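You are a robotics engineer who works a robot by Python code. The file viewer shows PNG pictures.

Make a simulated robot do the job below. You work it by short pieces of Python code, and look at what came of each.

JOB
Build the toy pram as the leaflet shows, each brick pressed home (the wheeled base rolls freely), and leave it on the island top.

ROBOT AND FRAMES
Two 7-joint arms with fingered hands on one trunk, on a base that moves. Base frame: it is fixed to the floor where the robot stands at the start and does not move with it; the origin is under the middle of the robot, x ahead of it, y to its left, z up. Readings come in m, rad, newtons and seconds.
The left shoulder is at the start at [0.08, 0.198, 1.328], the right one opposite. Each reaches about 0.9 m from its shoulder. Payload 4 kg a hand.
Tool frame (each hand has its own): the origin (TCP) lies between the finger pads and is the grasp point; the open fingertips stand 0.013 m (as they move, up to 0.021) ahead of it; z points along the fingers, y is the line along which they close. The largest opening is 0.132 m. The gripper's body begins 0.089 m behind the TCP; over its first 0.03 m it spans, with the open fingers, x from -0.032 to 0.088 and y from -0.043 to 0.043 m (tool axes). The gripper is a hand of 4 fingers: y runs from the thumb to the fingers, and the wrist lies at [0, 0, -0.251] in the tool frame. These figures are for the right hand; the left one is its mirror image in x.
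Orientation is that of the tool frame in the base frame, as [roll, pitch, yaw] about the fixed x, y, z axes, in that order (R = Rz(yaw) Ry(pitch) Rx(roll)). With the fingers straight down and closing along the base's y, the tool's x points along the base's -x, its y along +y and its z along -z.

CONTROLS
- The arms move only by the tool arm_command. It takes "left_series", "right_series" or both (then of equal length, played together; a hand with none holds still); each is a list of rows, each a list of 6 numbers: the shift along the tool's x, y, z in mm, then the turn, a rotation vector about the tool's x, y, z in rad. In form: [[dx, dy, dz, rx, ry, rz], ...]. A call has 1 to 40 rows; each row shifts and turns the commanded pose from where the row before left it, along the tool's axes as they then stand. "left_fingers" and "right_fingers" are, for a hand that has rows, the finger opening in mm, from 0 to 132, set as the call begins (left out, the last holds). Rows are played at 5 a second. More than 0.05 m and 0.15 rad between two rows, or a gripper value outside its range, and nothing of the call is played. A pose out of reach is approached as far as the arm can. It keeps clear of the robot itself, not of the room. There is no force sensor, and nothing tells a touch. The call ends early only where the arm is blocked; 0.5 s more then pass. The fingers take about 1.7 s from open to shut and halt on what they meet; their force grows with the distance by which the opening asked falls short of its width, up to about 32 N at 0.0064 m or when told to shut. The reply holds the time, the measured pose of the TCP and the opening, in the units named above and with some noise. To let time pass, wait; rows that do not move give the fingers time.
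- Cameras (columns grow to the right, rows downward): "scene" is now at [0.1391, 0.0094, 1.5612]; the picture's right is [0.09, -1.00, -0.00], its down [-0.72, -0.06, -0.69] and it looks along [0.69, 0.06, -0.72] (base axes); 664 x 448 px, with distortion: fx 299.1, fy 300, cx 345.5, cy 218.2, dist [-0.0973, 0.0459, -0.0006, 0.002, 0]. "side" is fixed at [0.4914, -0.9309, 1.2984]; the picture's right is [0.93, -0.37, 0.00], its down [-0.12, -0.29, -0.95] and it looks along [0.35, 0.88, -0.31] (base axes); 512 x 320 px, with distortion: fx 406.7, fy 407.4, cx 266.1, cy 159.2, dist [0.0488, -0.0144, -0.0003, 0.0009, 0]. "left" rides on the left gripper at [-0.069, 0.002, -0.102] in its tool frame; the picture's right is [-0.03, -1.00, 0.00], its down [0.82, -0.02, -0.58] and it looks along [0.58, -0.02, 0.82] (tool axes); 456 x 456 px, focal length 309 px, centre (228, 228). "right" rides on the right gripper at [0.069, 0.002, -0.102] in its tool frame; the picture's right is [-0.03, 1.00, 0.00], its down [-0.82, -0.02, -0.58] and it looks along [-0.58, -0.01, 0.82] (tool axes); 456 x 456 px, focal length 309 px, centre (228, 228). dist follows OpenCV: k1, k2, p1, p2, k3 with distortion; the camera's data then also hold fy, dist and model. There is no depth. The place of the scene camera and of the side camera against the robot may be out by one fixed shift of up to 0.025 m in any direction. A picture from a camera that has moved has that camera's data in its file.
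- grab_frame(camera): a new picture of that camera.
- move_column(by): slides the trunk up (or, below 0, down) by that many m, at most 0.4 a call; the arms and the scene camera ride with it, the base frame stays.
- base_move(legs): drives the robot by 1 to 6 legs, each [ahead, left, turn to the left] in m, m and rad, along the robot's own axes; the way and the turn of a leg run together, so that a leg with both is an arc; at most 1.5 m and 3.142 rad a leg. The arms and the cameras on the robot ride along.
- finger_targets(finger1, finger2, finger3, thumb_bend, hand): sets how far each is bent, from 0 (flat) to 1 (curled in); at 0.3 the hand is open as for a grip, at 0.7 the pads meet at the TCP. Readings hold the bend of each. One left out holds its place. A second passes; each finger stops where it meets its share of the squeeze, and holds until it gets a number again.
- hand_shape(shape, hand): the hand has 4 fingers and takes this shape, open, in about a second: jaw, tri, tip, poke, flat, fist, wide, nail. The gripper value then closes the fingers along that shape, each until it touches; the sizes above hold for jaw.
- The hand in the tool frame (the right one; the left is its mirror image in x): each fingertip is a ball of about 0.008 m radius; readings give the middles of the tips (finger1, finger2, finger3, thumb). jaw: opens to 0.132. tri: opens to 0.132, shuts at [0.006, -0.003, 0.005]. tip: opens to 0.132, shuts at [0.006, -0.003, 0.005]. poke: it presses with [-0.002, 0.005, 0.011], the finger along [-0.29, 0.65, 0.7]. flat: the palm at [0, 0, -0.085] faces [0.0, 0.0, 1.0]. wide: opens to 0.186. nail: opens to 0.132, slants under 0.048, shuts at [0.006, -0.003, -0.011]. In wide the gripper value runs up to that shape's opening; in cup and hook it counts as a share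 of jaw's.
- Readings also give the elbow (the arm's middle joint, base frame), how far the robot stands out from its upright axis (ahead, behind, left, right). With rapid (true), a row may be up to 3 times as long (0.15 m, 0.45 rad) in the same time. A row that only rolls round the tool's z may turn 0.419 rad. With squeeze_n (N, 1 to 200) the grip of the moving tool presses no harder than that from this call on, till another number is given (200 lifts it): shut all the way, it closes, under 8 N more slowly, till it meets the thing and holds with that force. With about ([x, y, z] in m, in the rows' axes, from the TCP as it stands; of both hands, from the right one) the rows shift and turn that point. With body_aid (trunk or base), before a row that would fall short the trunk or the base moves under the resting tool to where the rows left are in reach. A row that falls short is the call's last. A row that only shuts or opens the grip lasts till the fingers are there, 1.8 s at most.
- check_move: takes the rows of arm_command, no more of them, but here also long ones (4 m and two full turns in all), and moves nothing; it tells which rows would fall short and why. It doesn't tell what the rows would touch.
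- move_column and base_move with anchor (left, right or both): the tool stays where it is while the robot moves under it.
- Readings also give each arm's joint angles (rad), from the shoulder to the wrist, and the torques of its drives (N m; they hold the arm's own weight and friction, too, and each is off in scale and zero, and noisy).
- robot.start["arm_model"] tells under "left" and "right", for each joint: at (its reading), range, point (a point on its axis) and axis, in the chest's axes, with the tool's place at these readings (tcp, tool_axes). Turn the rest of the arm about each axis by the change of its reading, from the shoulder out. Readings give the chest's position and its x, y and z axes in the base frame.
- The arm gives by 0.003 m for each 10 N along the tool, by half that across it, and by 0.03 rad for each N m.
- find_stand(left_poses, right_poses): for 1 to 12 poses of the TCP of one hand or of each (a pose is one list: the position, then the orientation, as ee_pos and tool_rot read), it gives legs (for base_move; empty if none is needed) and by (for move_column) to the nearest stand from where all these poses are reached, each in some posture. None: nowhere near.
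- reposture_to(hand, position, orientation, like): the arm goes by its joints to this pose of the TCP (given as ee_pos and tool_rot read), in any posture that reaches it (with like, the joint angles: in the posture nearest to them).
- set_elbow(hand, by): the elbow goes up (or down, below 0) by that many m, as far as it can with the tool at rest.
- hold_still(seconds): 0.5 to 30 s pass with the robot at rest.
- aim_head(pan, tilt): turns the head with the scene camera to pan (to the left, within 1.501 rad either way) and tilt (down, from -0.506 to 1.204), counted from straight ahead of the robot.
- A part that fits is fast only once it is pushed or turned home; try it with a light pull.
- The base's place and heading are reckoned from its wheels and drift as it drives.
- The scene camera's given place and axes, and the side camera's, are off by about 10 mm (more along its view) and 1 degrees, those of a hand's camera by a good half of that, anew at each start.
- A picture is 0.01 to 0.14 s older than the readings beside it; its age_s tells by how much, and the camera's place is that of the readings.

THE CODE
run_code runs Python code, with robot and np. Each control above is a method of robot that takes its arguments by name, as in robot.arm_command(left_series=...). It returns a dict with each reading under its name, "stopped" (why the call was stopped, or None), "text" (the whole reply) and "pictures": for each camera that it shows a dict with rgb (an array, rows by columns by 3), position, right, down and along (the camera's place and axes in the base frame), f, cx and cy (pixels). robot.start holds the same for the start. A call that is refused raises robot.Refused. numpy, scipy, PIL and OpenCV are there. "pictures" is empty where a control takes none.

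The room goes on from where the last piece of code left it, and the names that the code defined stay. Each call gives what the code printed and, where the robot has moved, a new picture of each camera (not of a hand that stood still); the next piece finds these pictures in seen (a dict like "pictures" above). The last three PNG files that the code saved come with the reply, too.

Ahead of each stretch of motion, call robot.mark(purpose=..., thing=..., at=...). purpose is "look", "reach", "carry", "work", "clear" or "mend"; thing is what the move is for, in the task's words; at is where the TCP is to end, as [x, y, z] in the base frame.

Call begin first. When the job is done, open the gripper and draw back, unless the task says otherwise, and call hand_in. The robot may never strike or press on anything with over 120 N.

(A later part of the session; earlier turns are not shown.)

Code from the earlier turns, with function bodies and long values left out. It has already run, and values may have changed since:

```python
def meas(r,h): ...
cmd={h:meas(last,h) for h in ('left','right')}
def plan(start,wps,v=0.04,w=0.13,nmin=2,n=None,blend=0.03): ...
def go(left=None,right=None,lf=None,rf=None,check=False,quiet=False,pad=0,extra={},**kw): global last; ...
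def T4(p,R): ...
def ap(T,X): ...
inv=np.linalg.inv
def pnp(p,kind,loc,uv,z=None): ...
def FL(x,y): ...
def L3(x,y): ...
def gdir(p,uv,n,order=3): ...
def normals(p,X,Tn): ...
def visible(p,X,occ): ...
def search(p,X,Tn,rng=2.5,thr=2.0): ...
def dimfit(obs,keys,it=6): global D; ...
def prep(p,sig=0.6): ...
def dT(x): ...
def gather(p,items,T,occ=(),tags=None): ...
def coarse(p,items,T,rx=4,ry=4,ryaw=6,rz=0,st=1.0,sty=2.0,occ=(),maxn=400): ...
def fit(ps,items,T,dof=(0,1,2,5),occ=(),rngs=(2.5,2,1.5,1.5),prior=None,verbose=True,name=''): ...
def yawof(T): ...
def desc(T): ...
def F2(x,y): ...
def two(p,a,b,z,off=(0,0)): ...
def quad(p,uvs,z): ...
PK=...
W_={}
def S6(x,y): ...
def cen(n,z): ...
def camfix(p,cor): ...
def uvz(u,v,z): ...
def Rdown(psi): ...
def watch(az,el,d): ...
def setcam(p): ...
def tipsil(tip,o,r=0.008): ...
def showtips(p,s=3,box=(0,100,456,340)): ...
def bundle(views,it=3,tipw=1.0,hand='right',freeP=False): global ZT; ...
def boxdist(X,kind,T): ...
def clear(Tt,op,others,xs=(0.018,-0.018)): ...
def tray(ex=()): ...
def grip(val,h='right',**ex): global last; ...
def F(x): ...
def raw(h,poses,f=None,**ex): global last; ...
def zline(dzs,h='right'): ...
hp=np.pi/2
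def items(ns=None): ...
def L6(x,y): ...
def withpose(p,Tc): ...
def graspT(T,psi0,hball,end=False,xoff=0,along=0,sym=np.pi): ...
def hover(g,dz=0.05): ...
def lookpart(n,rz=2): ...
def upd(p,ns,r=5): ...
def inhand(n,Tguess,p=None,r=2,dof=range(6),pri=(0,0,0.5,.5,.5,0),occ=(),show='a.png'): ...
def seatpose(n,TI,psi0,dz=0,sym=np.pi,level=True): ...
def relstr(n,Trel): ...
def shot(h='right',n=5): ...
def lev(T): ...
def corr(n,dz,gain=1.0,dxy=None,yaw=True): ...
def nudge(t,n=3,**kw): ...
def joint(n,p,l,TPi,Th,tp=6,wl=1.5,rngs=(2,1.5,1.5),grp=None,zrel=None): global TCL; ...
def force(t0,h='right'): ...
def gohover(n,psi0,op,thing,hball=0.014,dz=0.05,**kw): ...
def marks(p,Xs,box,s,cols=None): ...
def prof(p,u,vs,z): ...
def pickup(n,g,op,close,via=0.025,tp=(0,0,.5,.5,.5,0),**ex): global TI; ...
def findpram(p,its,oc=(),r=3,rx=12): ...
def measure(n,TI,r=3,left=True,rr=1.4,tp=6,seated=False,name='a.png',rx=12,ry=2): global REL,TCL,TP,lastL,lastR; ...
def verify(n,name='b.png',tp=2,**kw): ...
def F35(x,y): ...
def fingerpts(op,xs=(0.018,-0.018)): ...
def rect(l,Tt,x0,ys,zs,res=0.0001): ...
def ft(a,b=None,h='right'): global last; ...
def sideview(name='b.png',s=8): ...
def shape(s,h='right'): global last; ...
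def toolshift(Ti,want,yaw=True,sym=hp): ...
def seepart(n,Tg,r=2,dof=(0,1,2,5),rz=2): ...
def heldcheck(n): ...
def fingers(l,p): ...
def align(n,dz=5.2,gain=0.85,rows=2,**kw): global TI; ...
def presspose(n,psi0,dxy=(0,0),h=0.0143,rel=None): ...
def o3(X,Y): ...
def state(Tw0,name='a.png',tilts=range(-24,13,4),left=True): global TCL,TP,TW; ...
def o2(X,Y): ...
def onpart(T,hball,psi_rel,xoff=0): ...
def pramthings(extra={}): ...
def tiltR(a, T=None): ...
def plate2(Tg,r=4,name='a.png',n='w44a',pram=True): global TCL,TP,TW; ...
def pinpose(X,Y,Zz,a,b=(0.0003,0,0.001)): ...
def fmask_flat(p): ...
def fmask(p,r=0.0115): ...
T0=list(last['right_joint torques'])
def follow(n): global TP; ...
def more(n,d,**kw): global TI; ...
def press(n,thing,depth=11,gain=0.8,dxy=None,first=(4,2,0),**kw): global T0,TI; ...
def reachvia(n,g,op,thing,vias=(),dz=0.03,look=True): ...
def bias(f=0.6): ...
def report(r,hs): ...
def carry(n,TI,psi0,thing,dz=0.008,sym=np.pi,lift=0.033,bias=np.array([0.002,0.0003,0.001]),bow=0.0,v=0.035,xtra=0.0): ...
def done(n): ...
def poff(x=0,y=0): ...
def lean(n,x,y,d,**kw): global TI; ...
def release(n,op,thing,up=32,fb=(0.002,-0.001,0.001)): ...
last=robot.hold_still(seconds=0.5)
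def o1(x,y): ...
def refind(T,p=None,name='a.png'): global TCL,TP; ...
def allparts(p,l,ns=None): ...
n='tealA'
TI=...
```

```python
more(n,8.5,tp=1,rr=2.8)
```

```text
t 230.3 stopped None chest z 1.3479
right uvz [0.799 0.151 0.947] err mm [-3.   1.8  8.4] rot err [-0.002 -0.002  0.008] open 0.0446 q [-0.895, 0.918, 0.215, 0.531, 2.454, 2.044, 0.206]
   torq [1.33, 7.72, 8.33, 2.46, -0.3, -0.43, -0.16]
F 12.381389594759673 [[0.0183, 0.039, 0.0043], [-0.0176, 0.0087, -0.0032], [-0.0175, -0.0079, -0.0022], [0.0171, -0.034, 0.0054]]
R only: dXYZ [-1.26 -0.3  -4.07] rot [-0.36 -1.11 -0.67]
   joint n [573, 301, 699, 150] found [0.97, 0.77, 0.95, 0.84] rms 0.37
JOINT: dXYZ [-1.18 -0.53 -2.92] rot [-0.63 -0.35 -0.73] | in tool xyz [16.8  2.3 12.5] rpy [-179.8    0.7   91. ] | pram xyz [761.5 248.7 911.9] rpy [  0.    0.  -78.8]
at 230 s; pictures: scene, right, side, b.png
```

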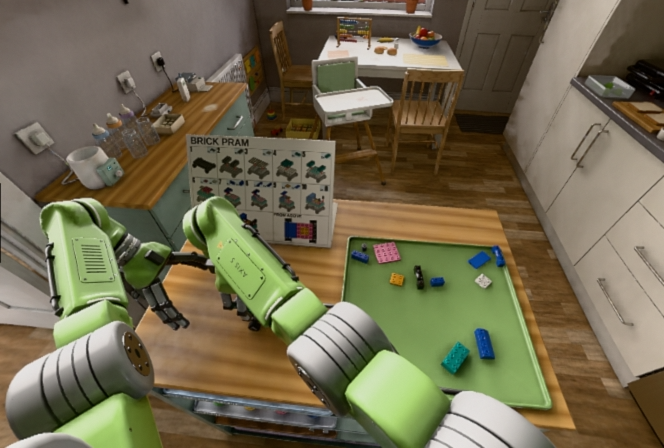

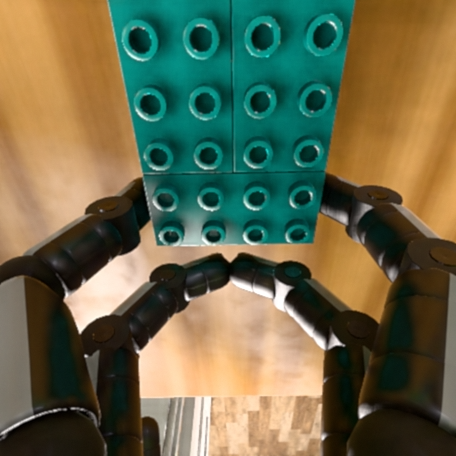

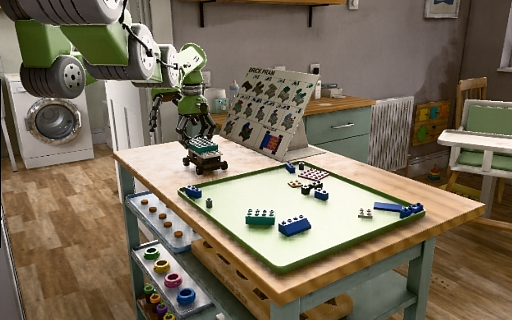

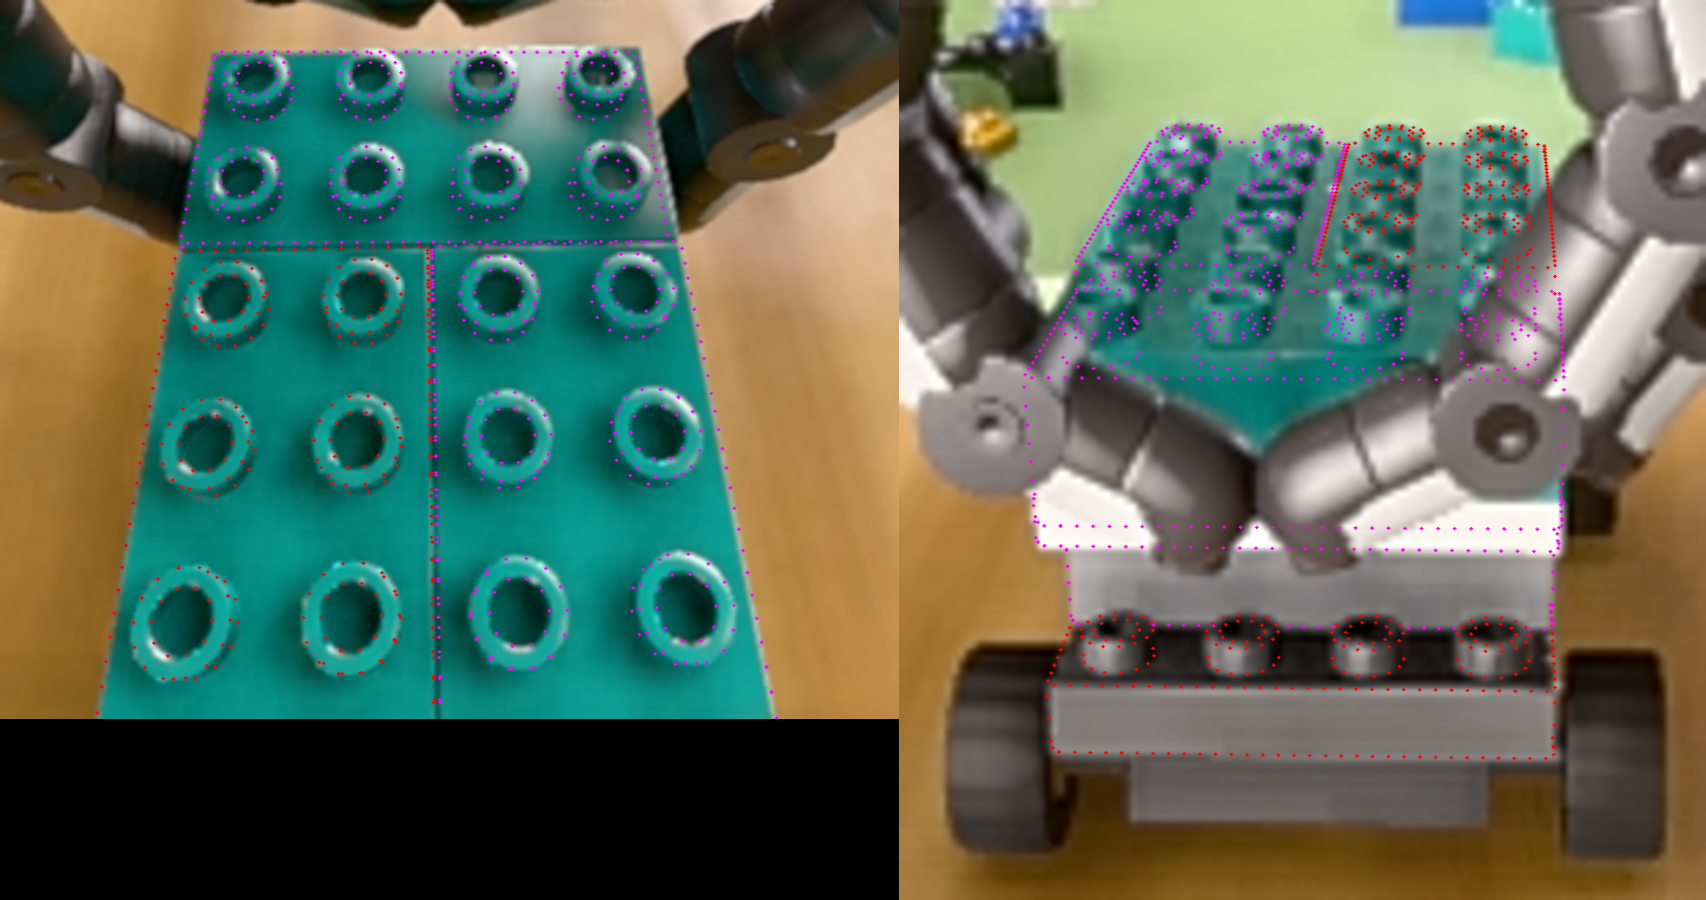

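```python
verify(n,rx=3,tp=1)
```

```text
R only: dXYZ [-0.11 -0.04 -0.36] rot [-0.19 -0.19  0.26]
   joint n [573, 302, 678, 163] found [0.97, 0.92, 0.95, 1.0] rms 0.37
JOINT: dXYZ [0.27 0.07 0.13] rot [ 0.   -0.37  0.1 ] | in tool xyz [18.2  1.7  9.6] rpy [-179.7    0.1   90.2] | pram xyz [761.5 248.8 911.8] rpy [  0.    0.  -78.8]
at 230 s; pictures: b.png
```

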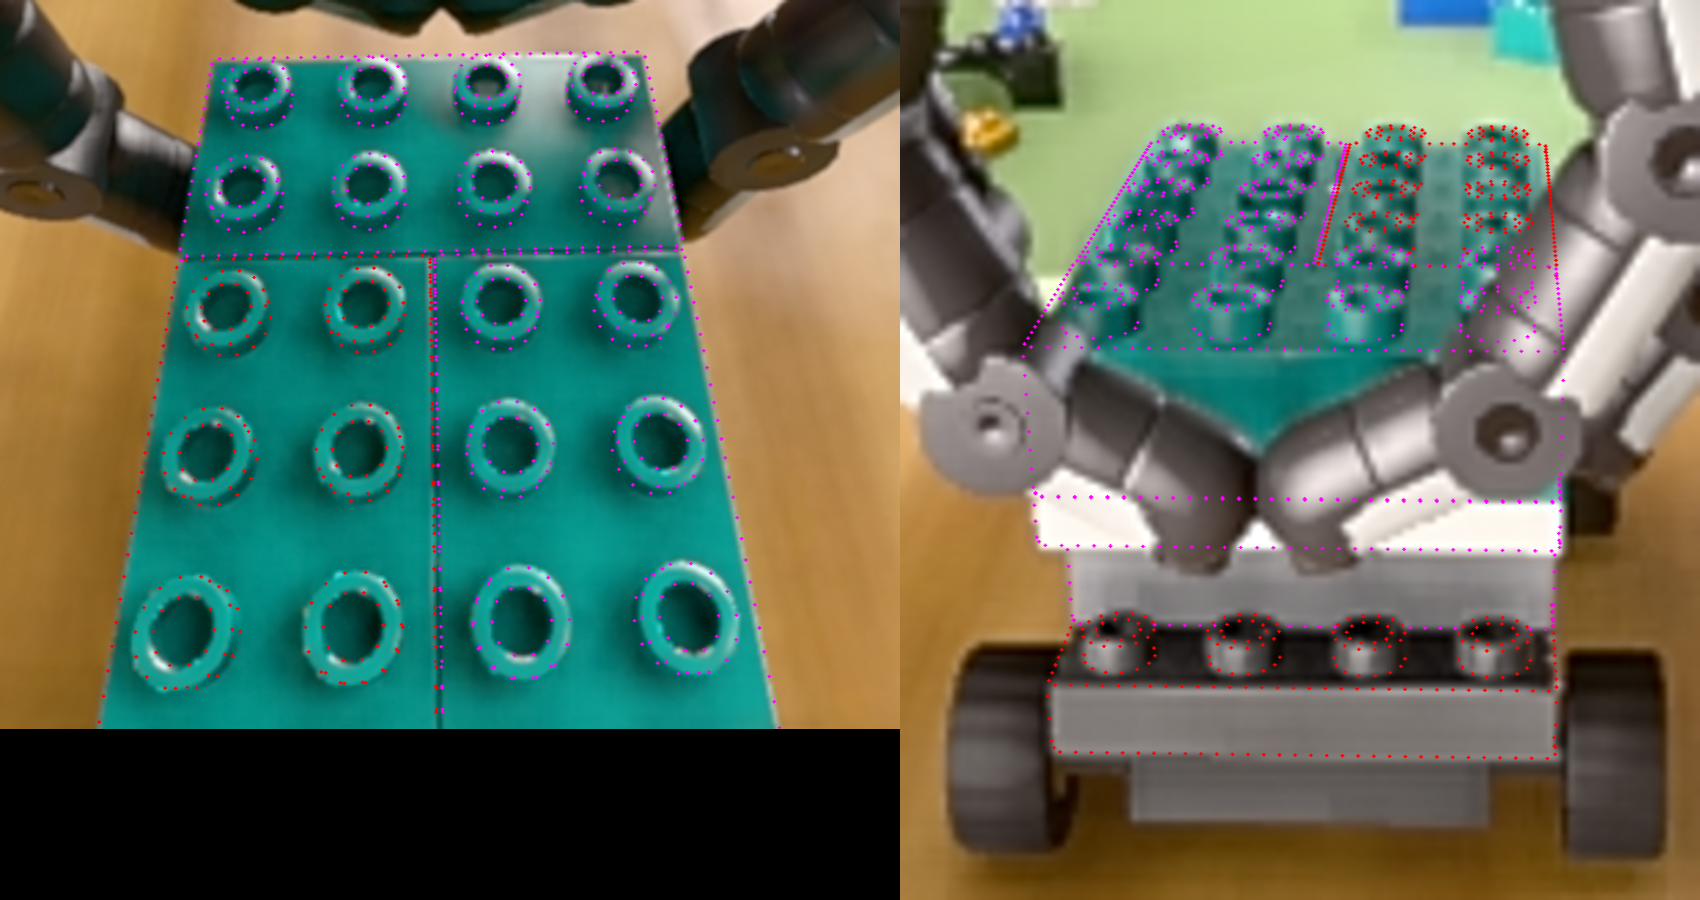

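```python
def release(n,op,thing,up=32,fb=(0.002,-0.0015,0.0005),rise=True,need=None):
    p,R=cmd['right'];pm=meas(last,'right')[0];t=pm+np.array(fb)
    robot.mark(purpose='clear',thing=thing,at=F(pm+[0,0,up*1e-3]))
    if t[2]-p[2]>0.002: raw('right',[(p+(t-p)*f,R) for f in (0.6,1.0)])
    raw('right',zline([0.3,0.8,1.2]),f=op);tp_=np.array(last['right_fingertips'])*1000;print('tips',tp_[:,1])
    if np.abs(tp_[:,1]).min()<(need or op/2+8-2.5) and (need is not None or True):
        idx=np.abs(tp_[:,1]).argmin();print('finger',idx,'lags')
        return False
    if rise: raw('right',plan(cmd['right'],zline([up]),v=0.014))
    return True
if release(n,80,'third teal 2x4 brick',up=40): verify(n,rx=6,tp=1)
```

```text
t 231.3 stopped None chest z 1.3425
right uvz [0.799 0.151 0.949] err mm [-2.7  1.7  1.6] rot err [-0.001 -0.001  0.008] open 0.0446 q [-0.895, 0.897, 0.234, 0.564, 2.428, 2.091, 0.178]
   torq [0.83, 12.1, 14.21, 4.44, -0.25, 0.29, -0.1]
t 233.3 stopped None chest z 1.3426
right uvz [0.798 0.151 0.948] err mm [-2.9  1.8 -0.5] rot err [-0.001  0.004  0.002] open 0.0807 q [-0.899, 0.892, 0.237, 0.567, 2.426, 2.096, 0.187]
   torq [0.86, 13.74, 16.04, 5.06, -0.22, 0.11, -0.03]
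tips [ 48.6  48.2 -47.4 -47.9]
t 234.6 stopped None chest z 1.3426
right uvz [0.797 0.149 0.988] err mm [-4.2 -0.6 -1. ] rot err [-0.001  0.004  0.001] open 0.0807 q [-0.899, 0.869, 0.349, 0.571, 2.339, 2.241, 0.099]
   torq [0.57, 14.01, 15.92, 4.84, -0.34, 0.12, -0.04]
R only: dXYZ [1.1  0.05 0.25] rot [-0.15 -1.97 -0.06]
   joint n [554, 357, 717, 268] found [0.98, 0.96, 0.96, 0.99] rms 0.36
JOINT: dXYZ [1.   0.09 0.11] rot [-0.05 -1.73 -0.09] | in tool xyz [18.6 -1.3 50.1] rpy [-178.3   -0.2   89.9] | pram xyz [762.  247.6 911.9] rpy [  0.    0.  -78.7]
at 235 s; pictures: scene, right, side, b.png
```

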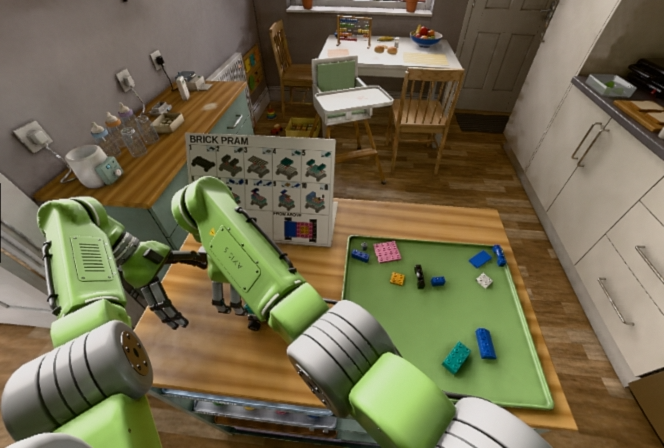

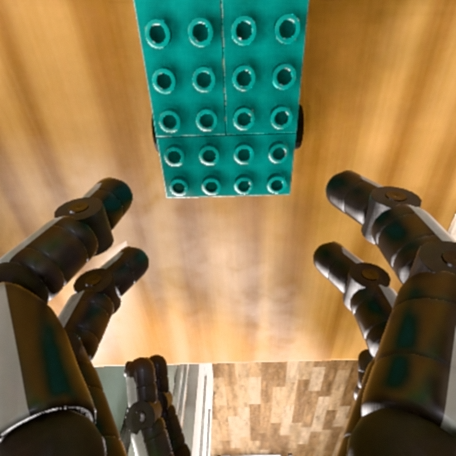

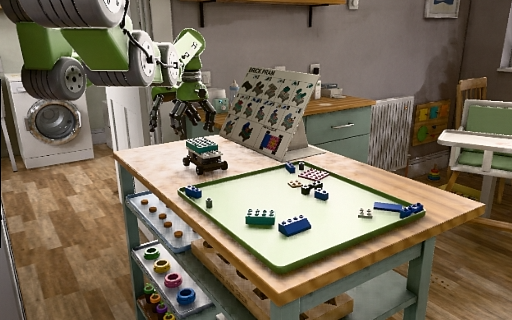

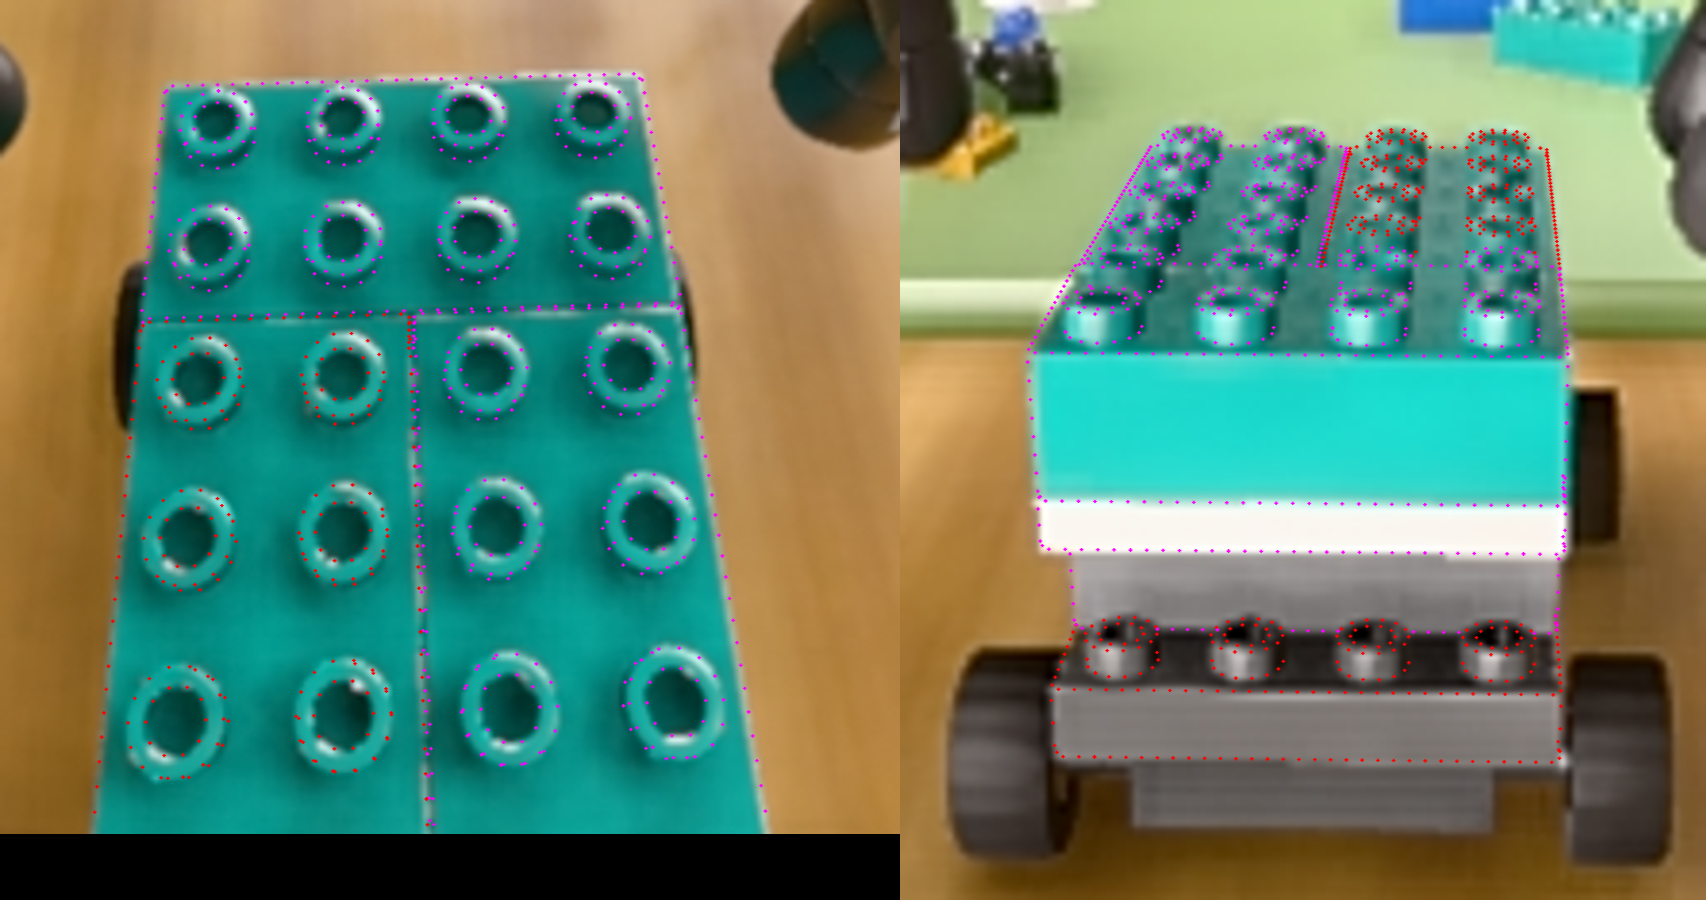

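```python
done(n);n='tealC'
g=graspT(W_[n],np.radians(50),0.0152,end=True,xoff=-0.018);print(clear(T4(*g),0.078,tray([n])),clear(T4(*g),0.040,tray([n])))
p0,R0=cmd['right']
res=reachvia(n,g,78,'last teal 2x4 brick',[(uvz(0.80,-0.03,p0[2]),Rdown(np.radians(76))),(uvz(0.775,-0.22,0.955),Rdown(np.radians(60)))],dz=0.03)
```

```text
built ['base', 'greyA', 'greyB', 'w44a', 'w44b', 'tealD', 'tealB', 'tealA']
[(-8.6, 'slope'), (78.8, 'cylB'), (138.3, 'b12')] [(-0.7, 'slope'), (89.6, 'cylB'), (146.5, 'b12')]
(16, 'every row is in reach')
path clear (14.6, 'slope')
t 238.7 stopped None chest z 1.3489
right uvz [ 0.719 -0.339  0.934] err mm [ 1.5  2.1 -1.2] rot err [-0.004  0.001  0.003] open 0.0777 q [0.052, -0.679, 1.222, 1.452, 2.03, 2.653, -0.476]
tealC xyz [ 781.6 -167.   885.3] rpy [  0.    0.  -28.1] n 409 rms 0.42 found 1.00
 was xyz [ 780.5 -168.   884.9] rpy [  0.    0.  -28.1]
at 239 s; pictures: scene, right, side, a.png
```

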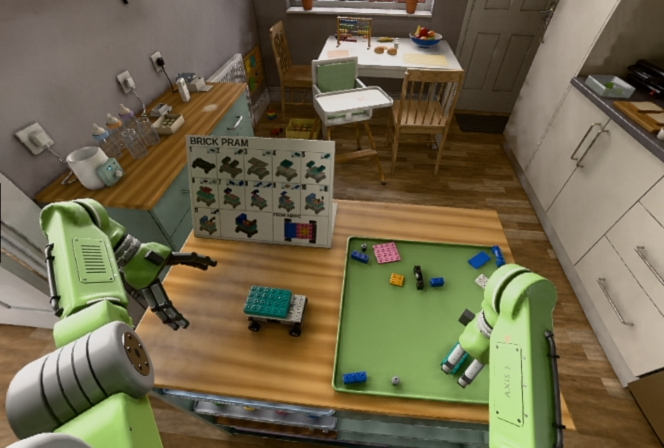

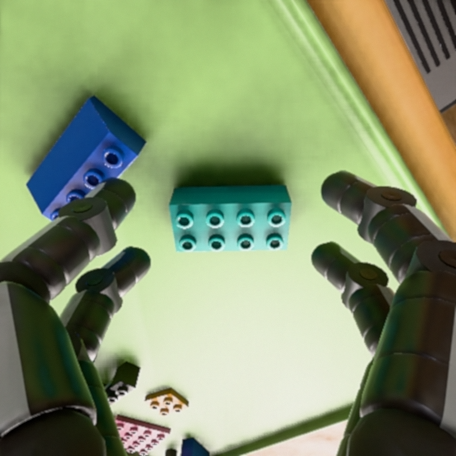

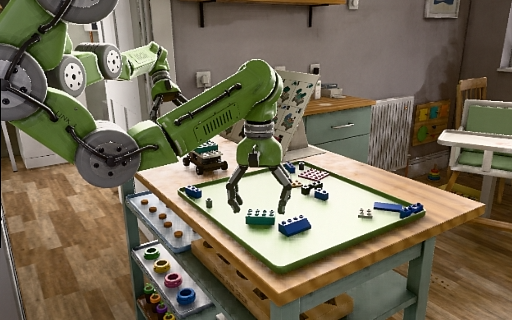

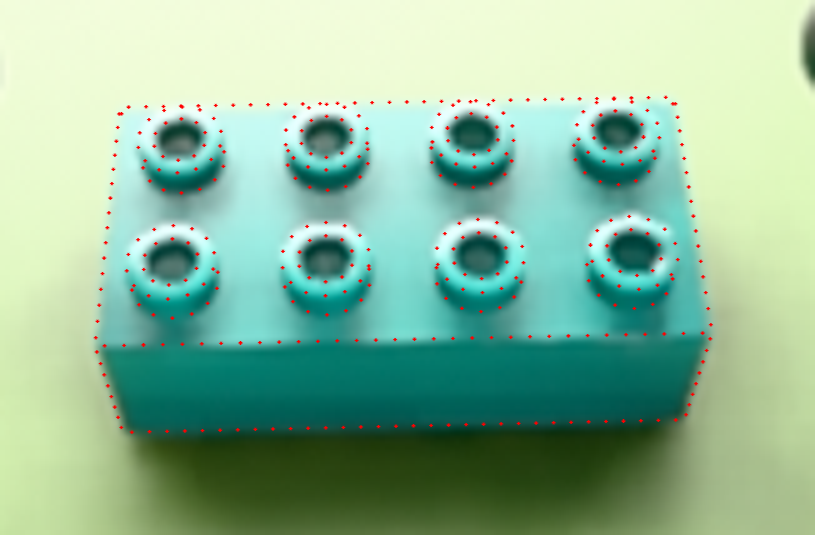

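```python
p,T=res;W_[n]=T;upd(p,['slope'],3)
g=graspT(T,np.radians(50),0.0155,end=True,xoff=-0.0177)
print(np.round(ap(inv(T4(*g))@W_['slope'],np.array([[a,b,0.0192] for a in(-.0317,.0317) for b in(-.0157,0,.0157)]))*1000))
last=robot.finger_targets(thumb_bend=0.08,hand='right');print(last['time_s'],last['right_fingertips'],last['right_bend'])
t=np.array(last['right_fingertips'][3]);kn=np.array([0.018,-0.03,-0.085]);X=ap(T4(*g),np.array([t+(kn-t)*f for f in np.linspace(0,1,12)]))
print('thumb clearance',(boxdist(X,PK['slope'],W_['slope'])*1000-10).round(1));print(clear(T4(*g),0.078,tray([n]),xs=(-0.018,)))
```

```text
slope xyz [ 833.7 -232.3  884.9] rpy [ 0.   0.  13.6] n 160 rms 0.60 found 0.94
   was xyz [ 832.4 -233.4  884.9] rpy [ 0.   0.  14.2]
[[  48.  -63.    2.]
 [  37.  -53.    2.]
 [  25.  -43.    2.]
 [   6. -111.    2.]
 [  -6. -100.    2.]
 [ -17.  -90.    2.]]
240.0 [[0.0184, 0.0459, 0.0059], [-0.0184, 0.0467, 0.0043], [-0.0185, -0.0468, 0.0048], [0.0178, -0.0895, -0.0021]] [0.47, 0.46, 0.47, 0.31]
thumb clearance [-6.2  1.3  7.7 13.  20.2 27.8 35.5 42.9 50.7 58.7 66.9 75.4]
[(14.9, 'slope'), (78.2, 'cylB'), (136.7, 'b12')]
at 240 s; pictures: scene, right, side
```

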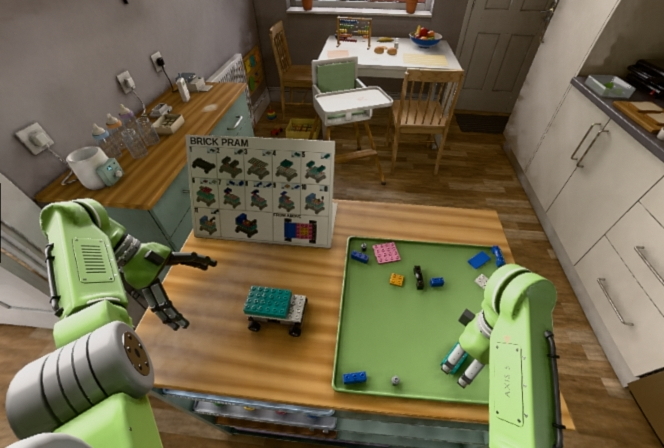

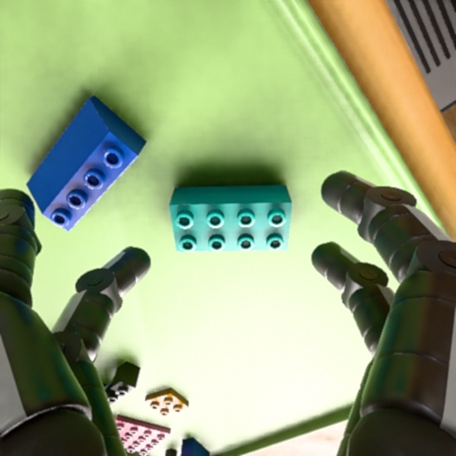

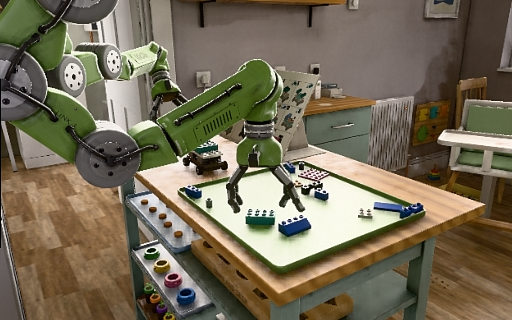

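```python
last=robot.finger_targets(thumb_bend=0.0,hand='right');print(last['time_s'],last['right_fingertips'],last['right_bend'])
t=np.array(last['right_fingertips'][3]);X=ap(inv(W_['slope'])@T4(*g),np.array([t+(kn-t)*f for f in np.linspace(0,.3,6)]));print(np.round(X*1000,1))
```

```text
241.3 [[0.0184, 0.0459, 0.0059], [-0.0184, 0.0467, 0.0043], [-0.0185, -0.0468, 0.0048], [0.0189, -0.1016, -0.0106]] [0.47, 0.46, 0.47, 0.24]
[[ 16.3 -19.2  31.5]
 [ 13.2 -16.3  36. ]
 [ 10.  -13.4  40.4]
 [  6.8 -10.5  44.9]
 [  3.6  -7.6  49.4]
 [  0.5  -4.7  53.8]]
at 241 s; pictures: scene, right, side
```

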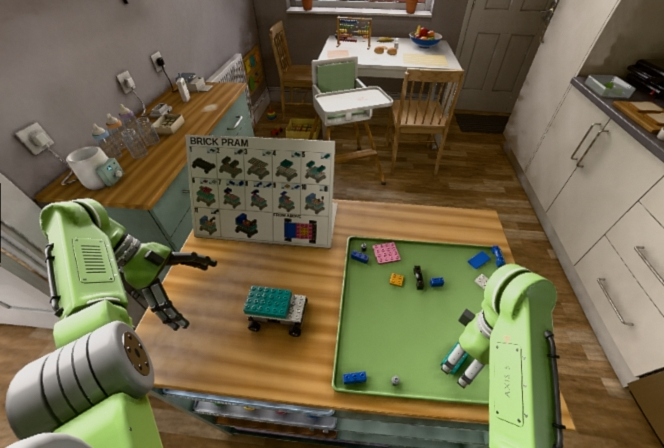

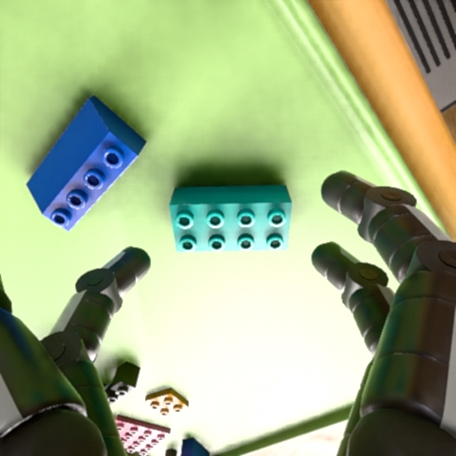

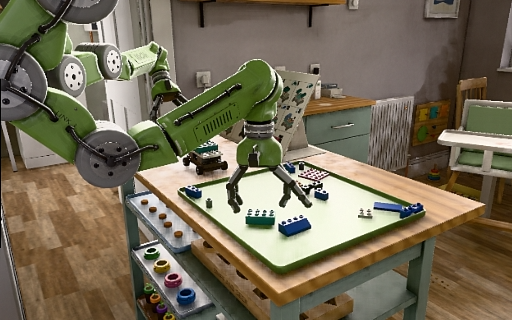

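```python
g=(g[0]+bias(0.6),g[1])
go(right=[(g[0]+[0,0,0.016],g[1]),g],v=0.02,blend=0.008)
last=robot.finger_targets(finger2=0.62,finger3=0.62,hand='right');print(last['time_s'],last['right_fingertips'],last['right_bend'])
p,TI=inhand(n,W_[n])
```

```text
t 242.4 stopped None chest z 1.3489
right uvz [ 0.719 -0.34   0.906] err mm [ 1.4  0.6 -0.1] rot err [-0.006  0.002  0.001] open 0.1308 q [0.054, -0.621, 1.082, 1.492, 2.11, 2.555, -0.398]
243.3 [[0.0184, 0.0459, 0.0059], [-0.0188, 0.0373, 0.0071], [-0.0178, -0.0372, 0.0069], [0.018, -0.0989, -0.0115]] [0.47, 0.52, 0.52, 0.28]
held tealC xyz [ 780.7 -168.3  885. ] rpy [ -0.4   0.1 -28. ] n 369 rms 0.45 found 0.99
  in tool xyz [-16.5  -0.4  21.9] rpy [179.8  -0.2 -90. ]
at 243 s; pictures: scene, right, side, a.png
```

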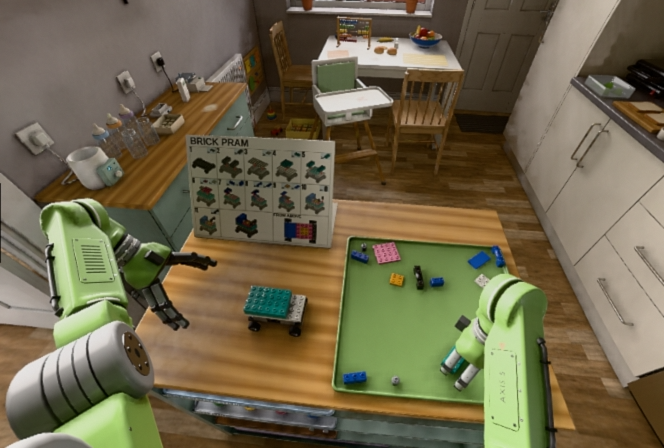

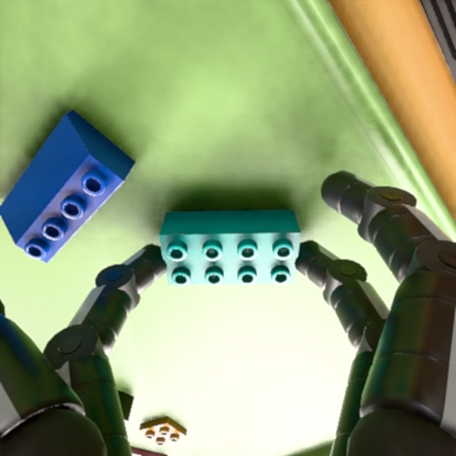

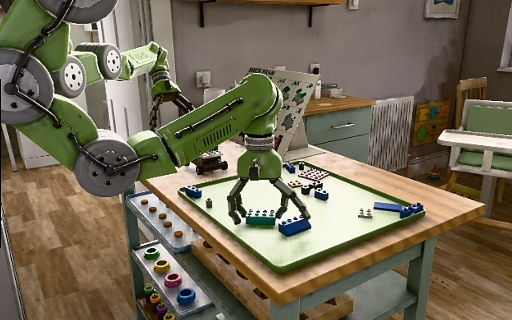

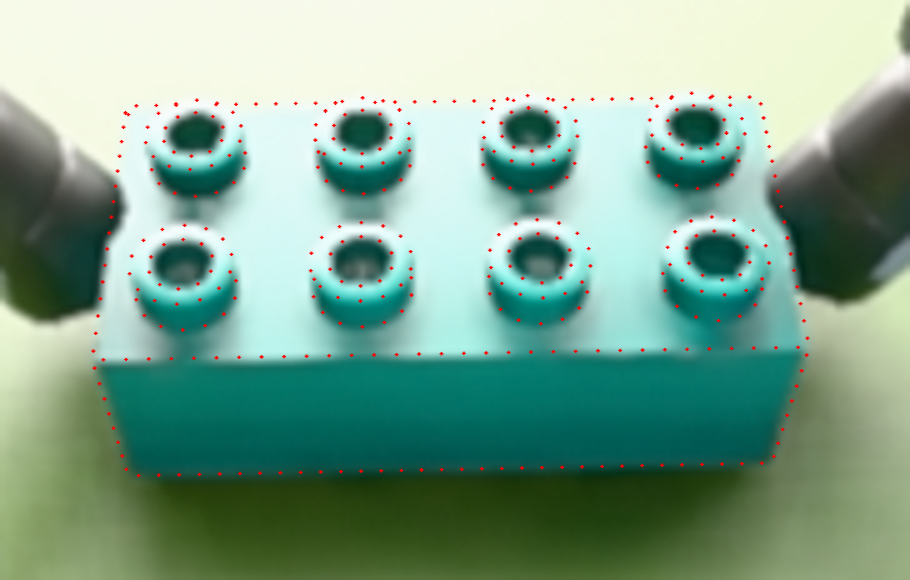

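```python
B0=np.array([0.0028,-0.001,0.0005])
if carry(n,TI,hp,'last teal 2x4 brick',lift=0.025,bow=0.05,dz=0.009,bias=poff(3.5,0)):
    TI=measure(n,TI,r=4,rx=6,tp=3)
```

```text
t 246.8 stopped None chest z 1.3475
right uvz [0.797 0.018 0.967] err mm [-2.   3.6 -1.7] rot err [-0.008 -0.     0.001] open 0.1308 q [-0.735, 0.288, 0.791, 0.873, 2.107, 2.559, -0.3]
R only: dXYZ [0.9  1.28 4.56] rot [-0.34  2.89  0.71]
   joint n [1294, 378, 1023, 200] found [0.9, 0.97, 0.98, 0.98] rms 0.30
JOINT: dXYZ [0.76 1.28 4.42] rot [-0.26  2.9   0.61] | in tool xyz [-17.8  -0.8  25.2] rpy [-176.6   -0.1  -90.4] | pram xyz [762.3 248.4 911.9] rpy [  0.    0.  -78.8]
at 247 s; pictures: scene, right, side, a.png
```

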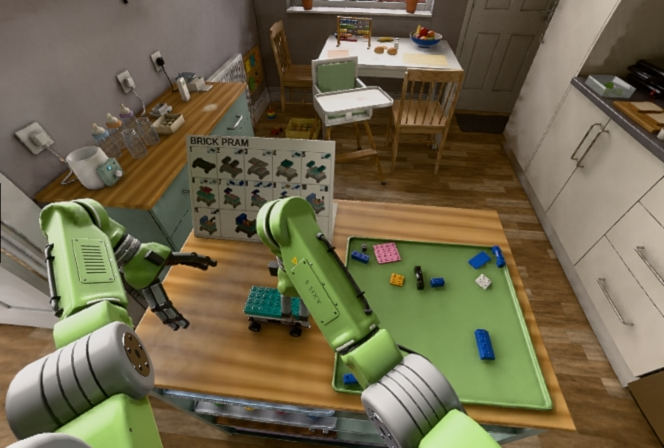

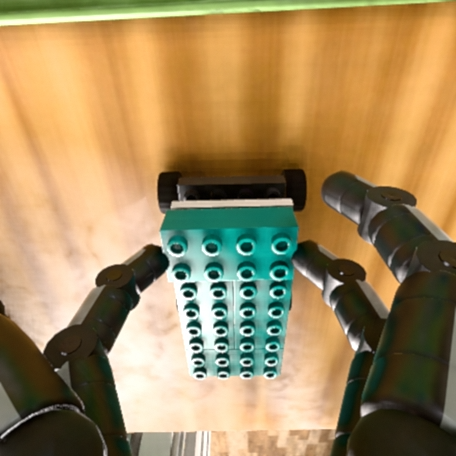

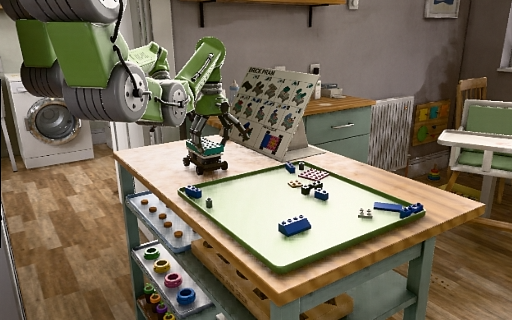

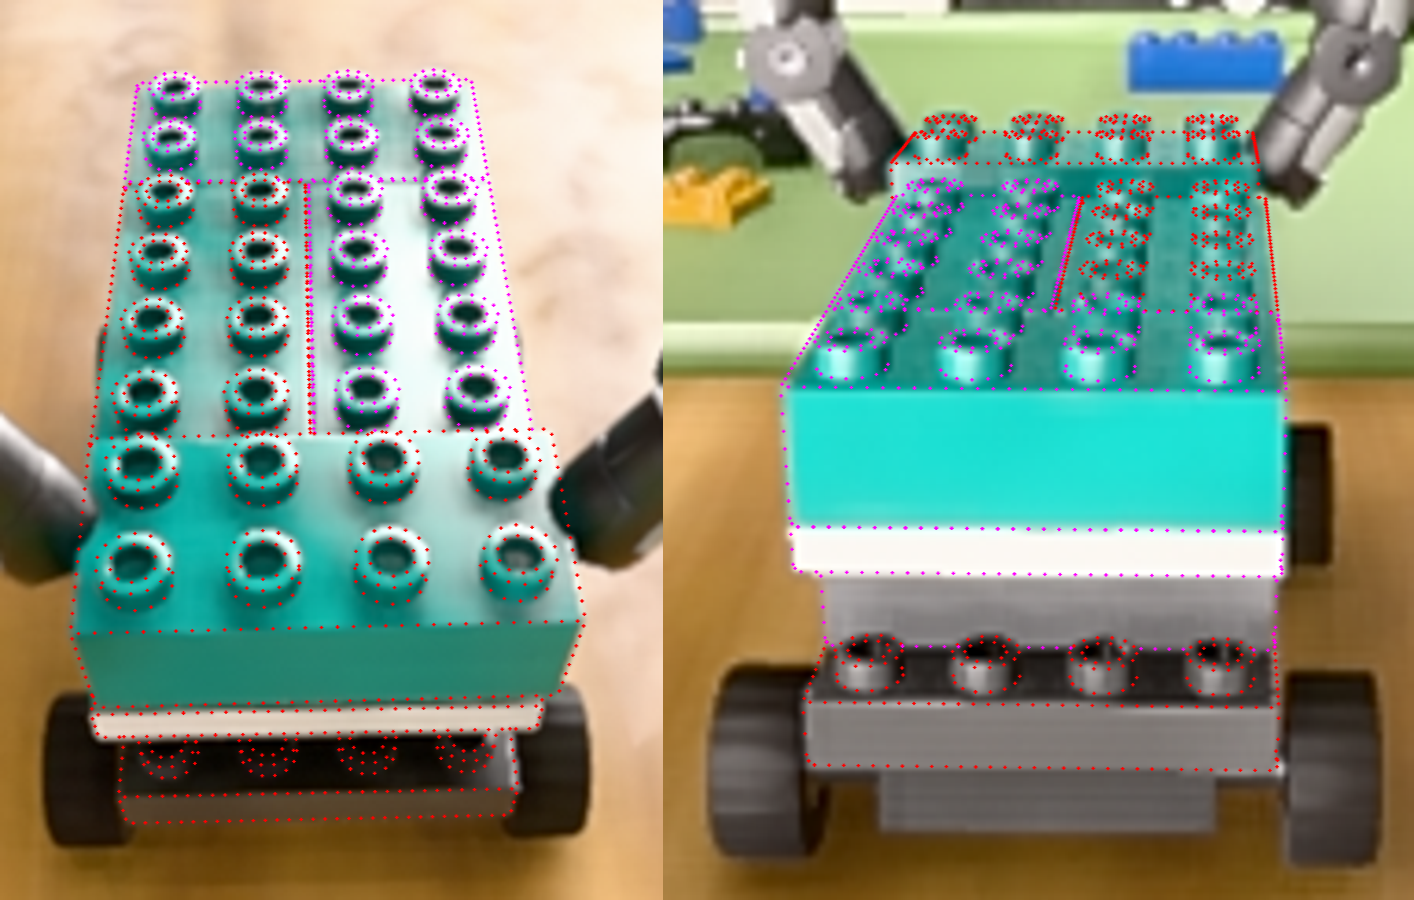

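```python
press(n,'last teal 2x4 brick',depth=6,gain=1.0,first=(5.3,4.6,3,0.5),tp=1,rr=2.8,ry=2)
```

```text
t 248.4 stopped None chest z 1.3484
right uvz [0.797 0.019 0.964] err mm [-0.8  3.9  5.8] rot err [ 0.004 -0.002  0.007] open 0.1308 q [-0.733, 0.283, 0.771, 0.899, 2.131, 2.538, -0.276]
   torq [0.36, 6.12, 9.34, 2.82, -0.44, -0.05, 0.0]
F 10.269175050545222 [[0.0184, 0.0459, 0.0059], [-0.0188, 0.0373, 0.0071], [-0.0183, -0.0371, 0.0059], [0.018, -0.0989, -0.0115]]
R only: dXYZ [ 0.01 -0.05  3.33] rot [ 0.05 -0.57  0.21]
   joint n [1273, 367, 1001, 195] found [0.91, 0.98, 0.98, 0.97] rms 0.30
JOINT: dXYZ [-0.29 -0.1   3.05] rot [-0.17 -0.54  0.36] | in tool xyz [-16.4  -0.3  23.2] rpy [179.2  -0.3 -90.5] | pram xyz [763.2 247.3 912.6] rpy [  0.    0.  -78.7]
at 249 s; pictures: scene, right, side, b.png
```

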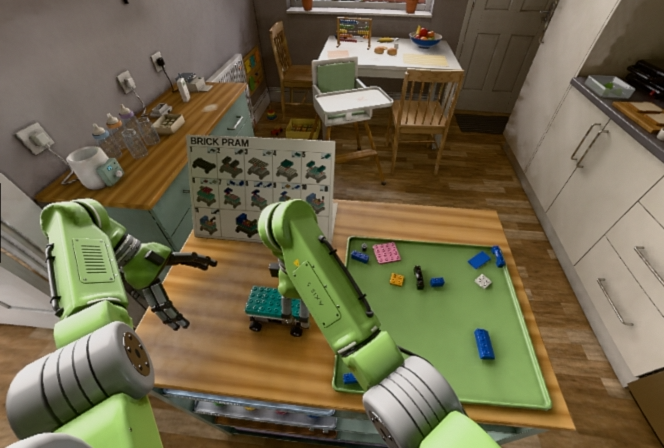

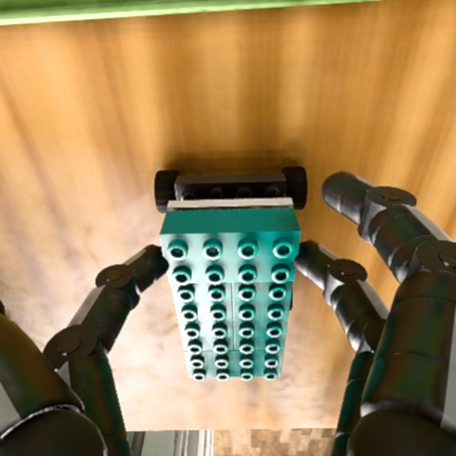

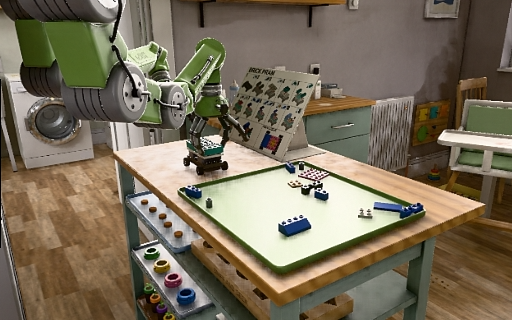

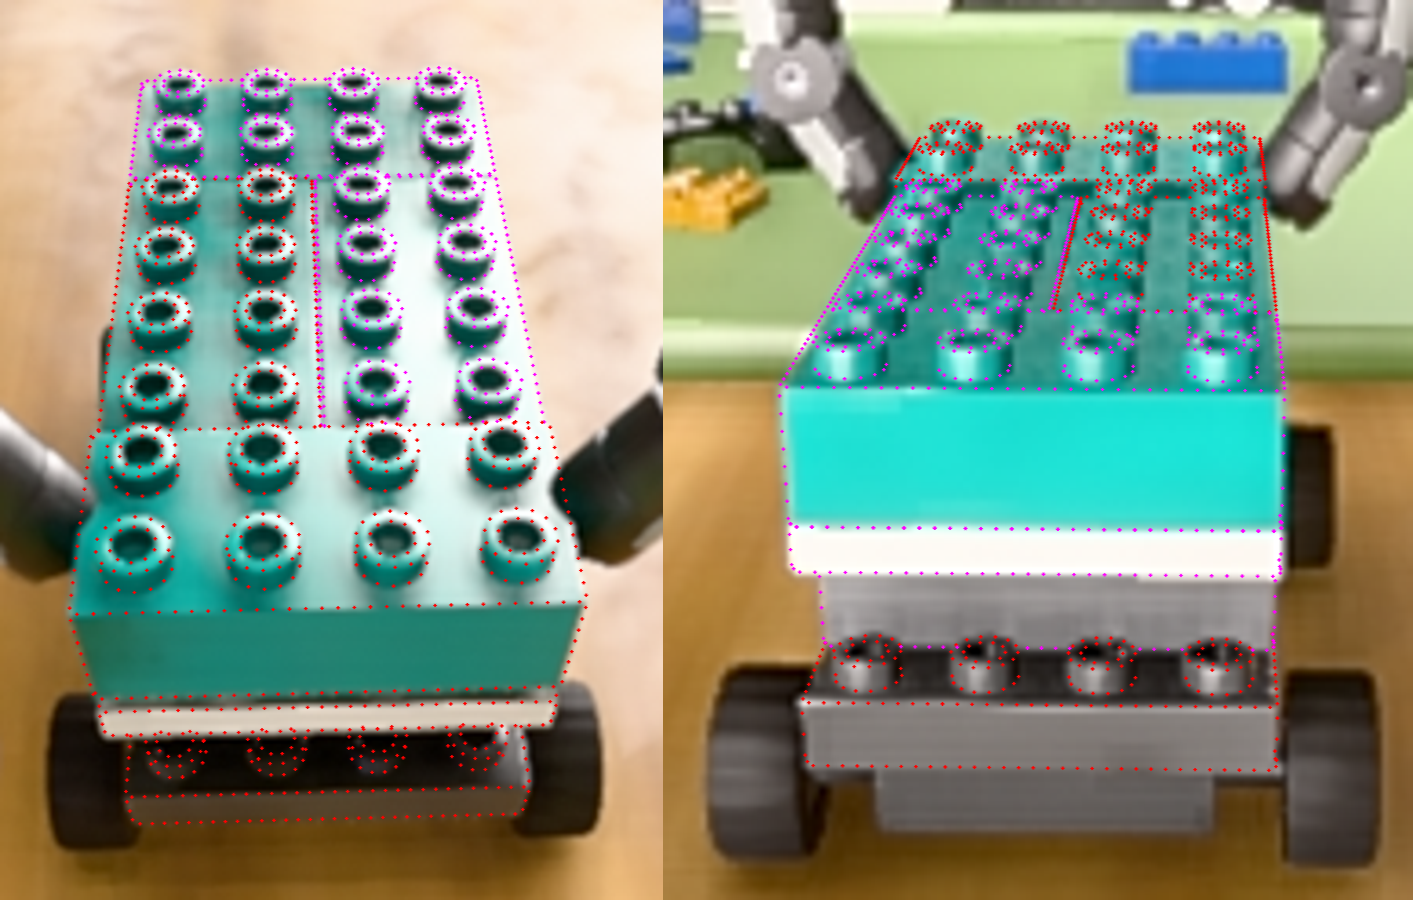

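```python
raw('right',zline([-2.5,-5,-7.5,-10,-12.5]));print('F',force(T0),last['right_fingertips']);verify(n,rx=7,tp=1)
```

```text
t 249.9 stopped None chest z 1.3483
right uvz [0.796 0.017 0.951] err mm [-1.5  1.9  4.8] rot err [0.004 0.    0.007] open 0.1308 q [-0.731, 0.284, 0.728, 0.92, 2.168, 2.492, -0.241]
   torq [0.27, 6.69, 10.22, 3.12, -0.49, 0.0, -0.05]
F 8.864466952953986 [[0.0184, 0.0459, 0.0059], [-0.0188, 0.0373, 0.0071], [-0.0183, -0.0371, 0.0059], [0.018, -0.0989, -0.0115]]
R only: dXYZ [0.08 0.02 3.31] rot [ 0.23 -0.84  0.15]
   joint n [1268, 340, 955, 242] found [0.91, 0.97, 0.97, 0.99] rms 0.30
JOINT: dXYZ [-0.23  0.05  3.05] rot [ 0.14 -0.75  0.24] | in tool xyz [-16.6  -0.2  10.3] rpy [179.    0.1 -90.4] | pram xyz [762.2 245.4 911.9] rpy [  0.    0.  -78.7]
at 250 s; pictures: scene, right, side, b.png
```

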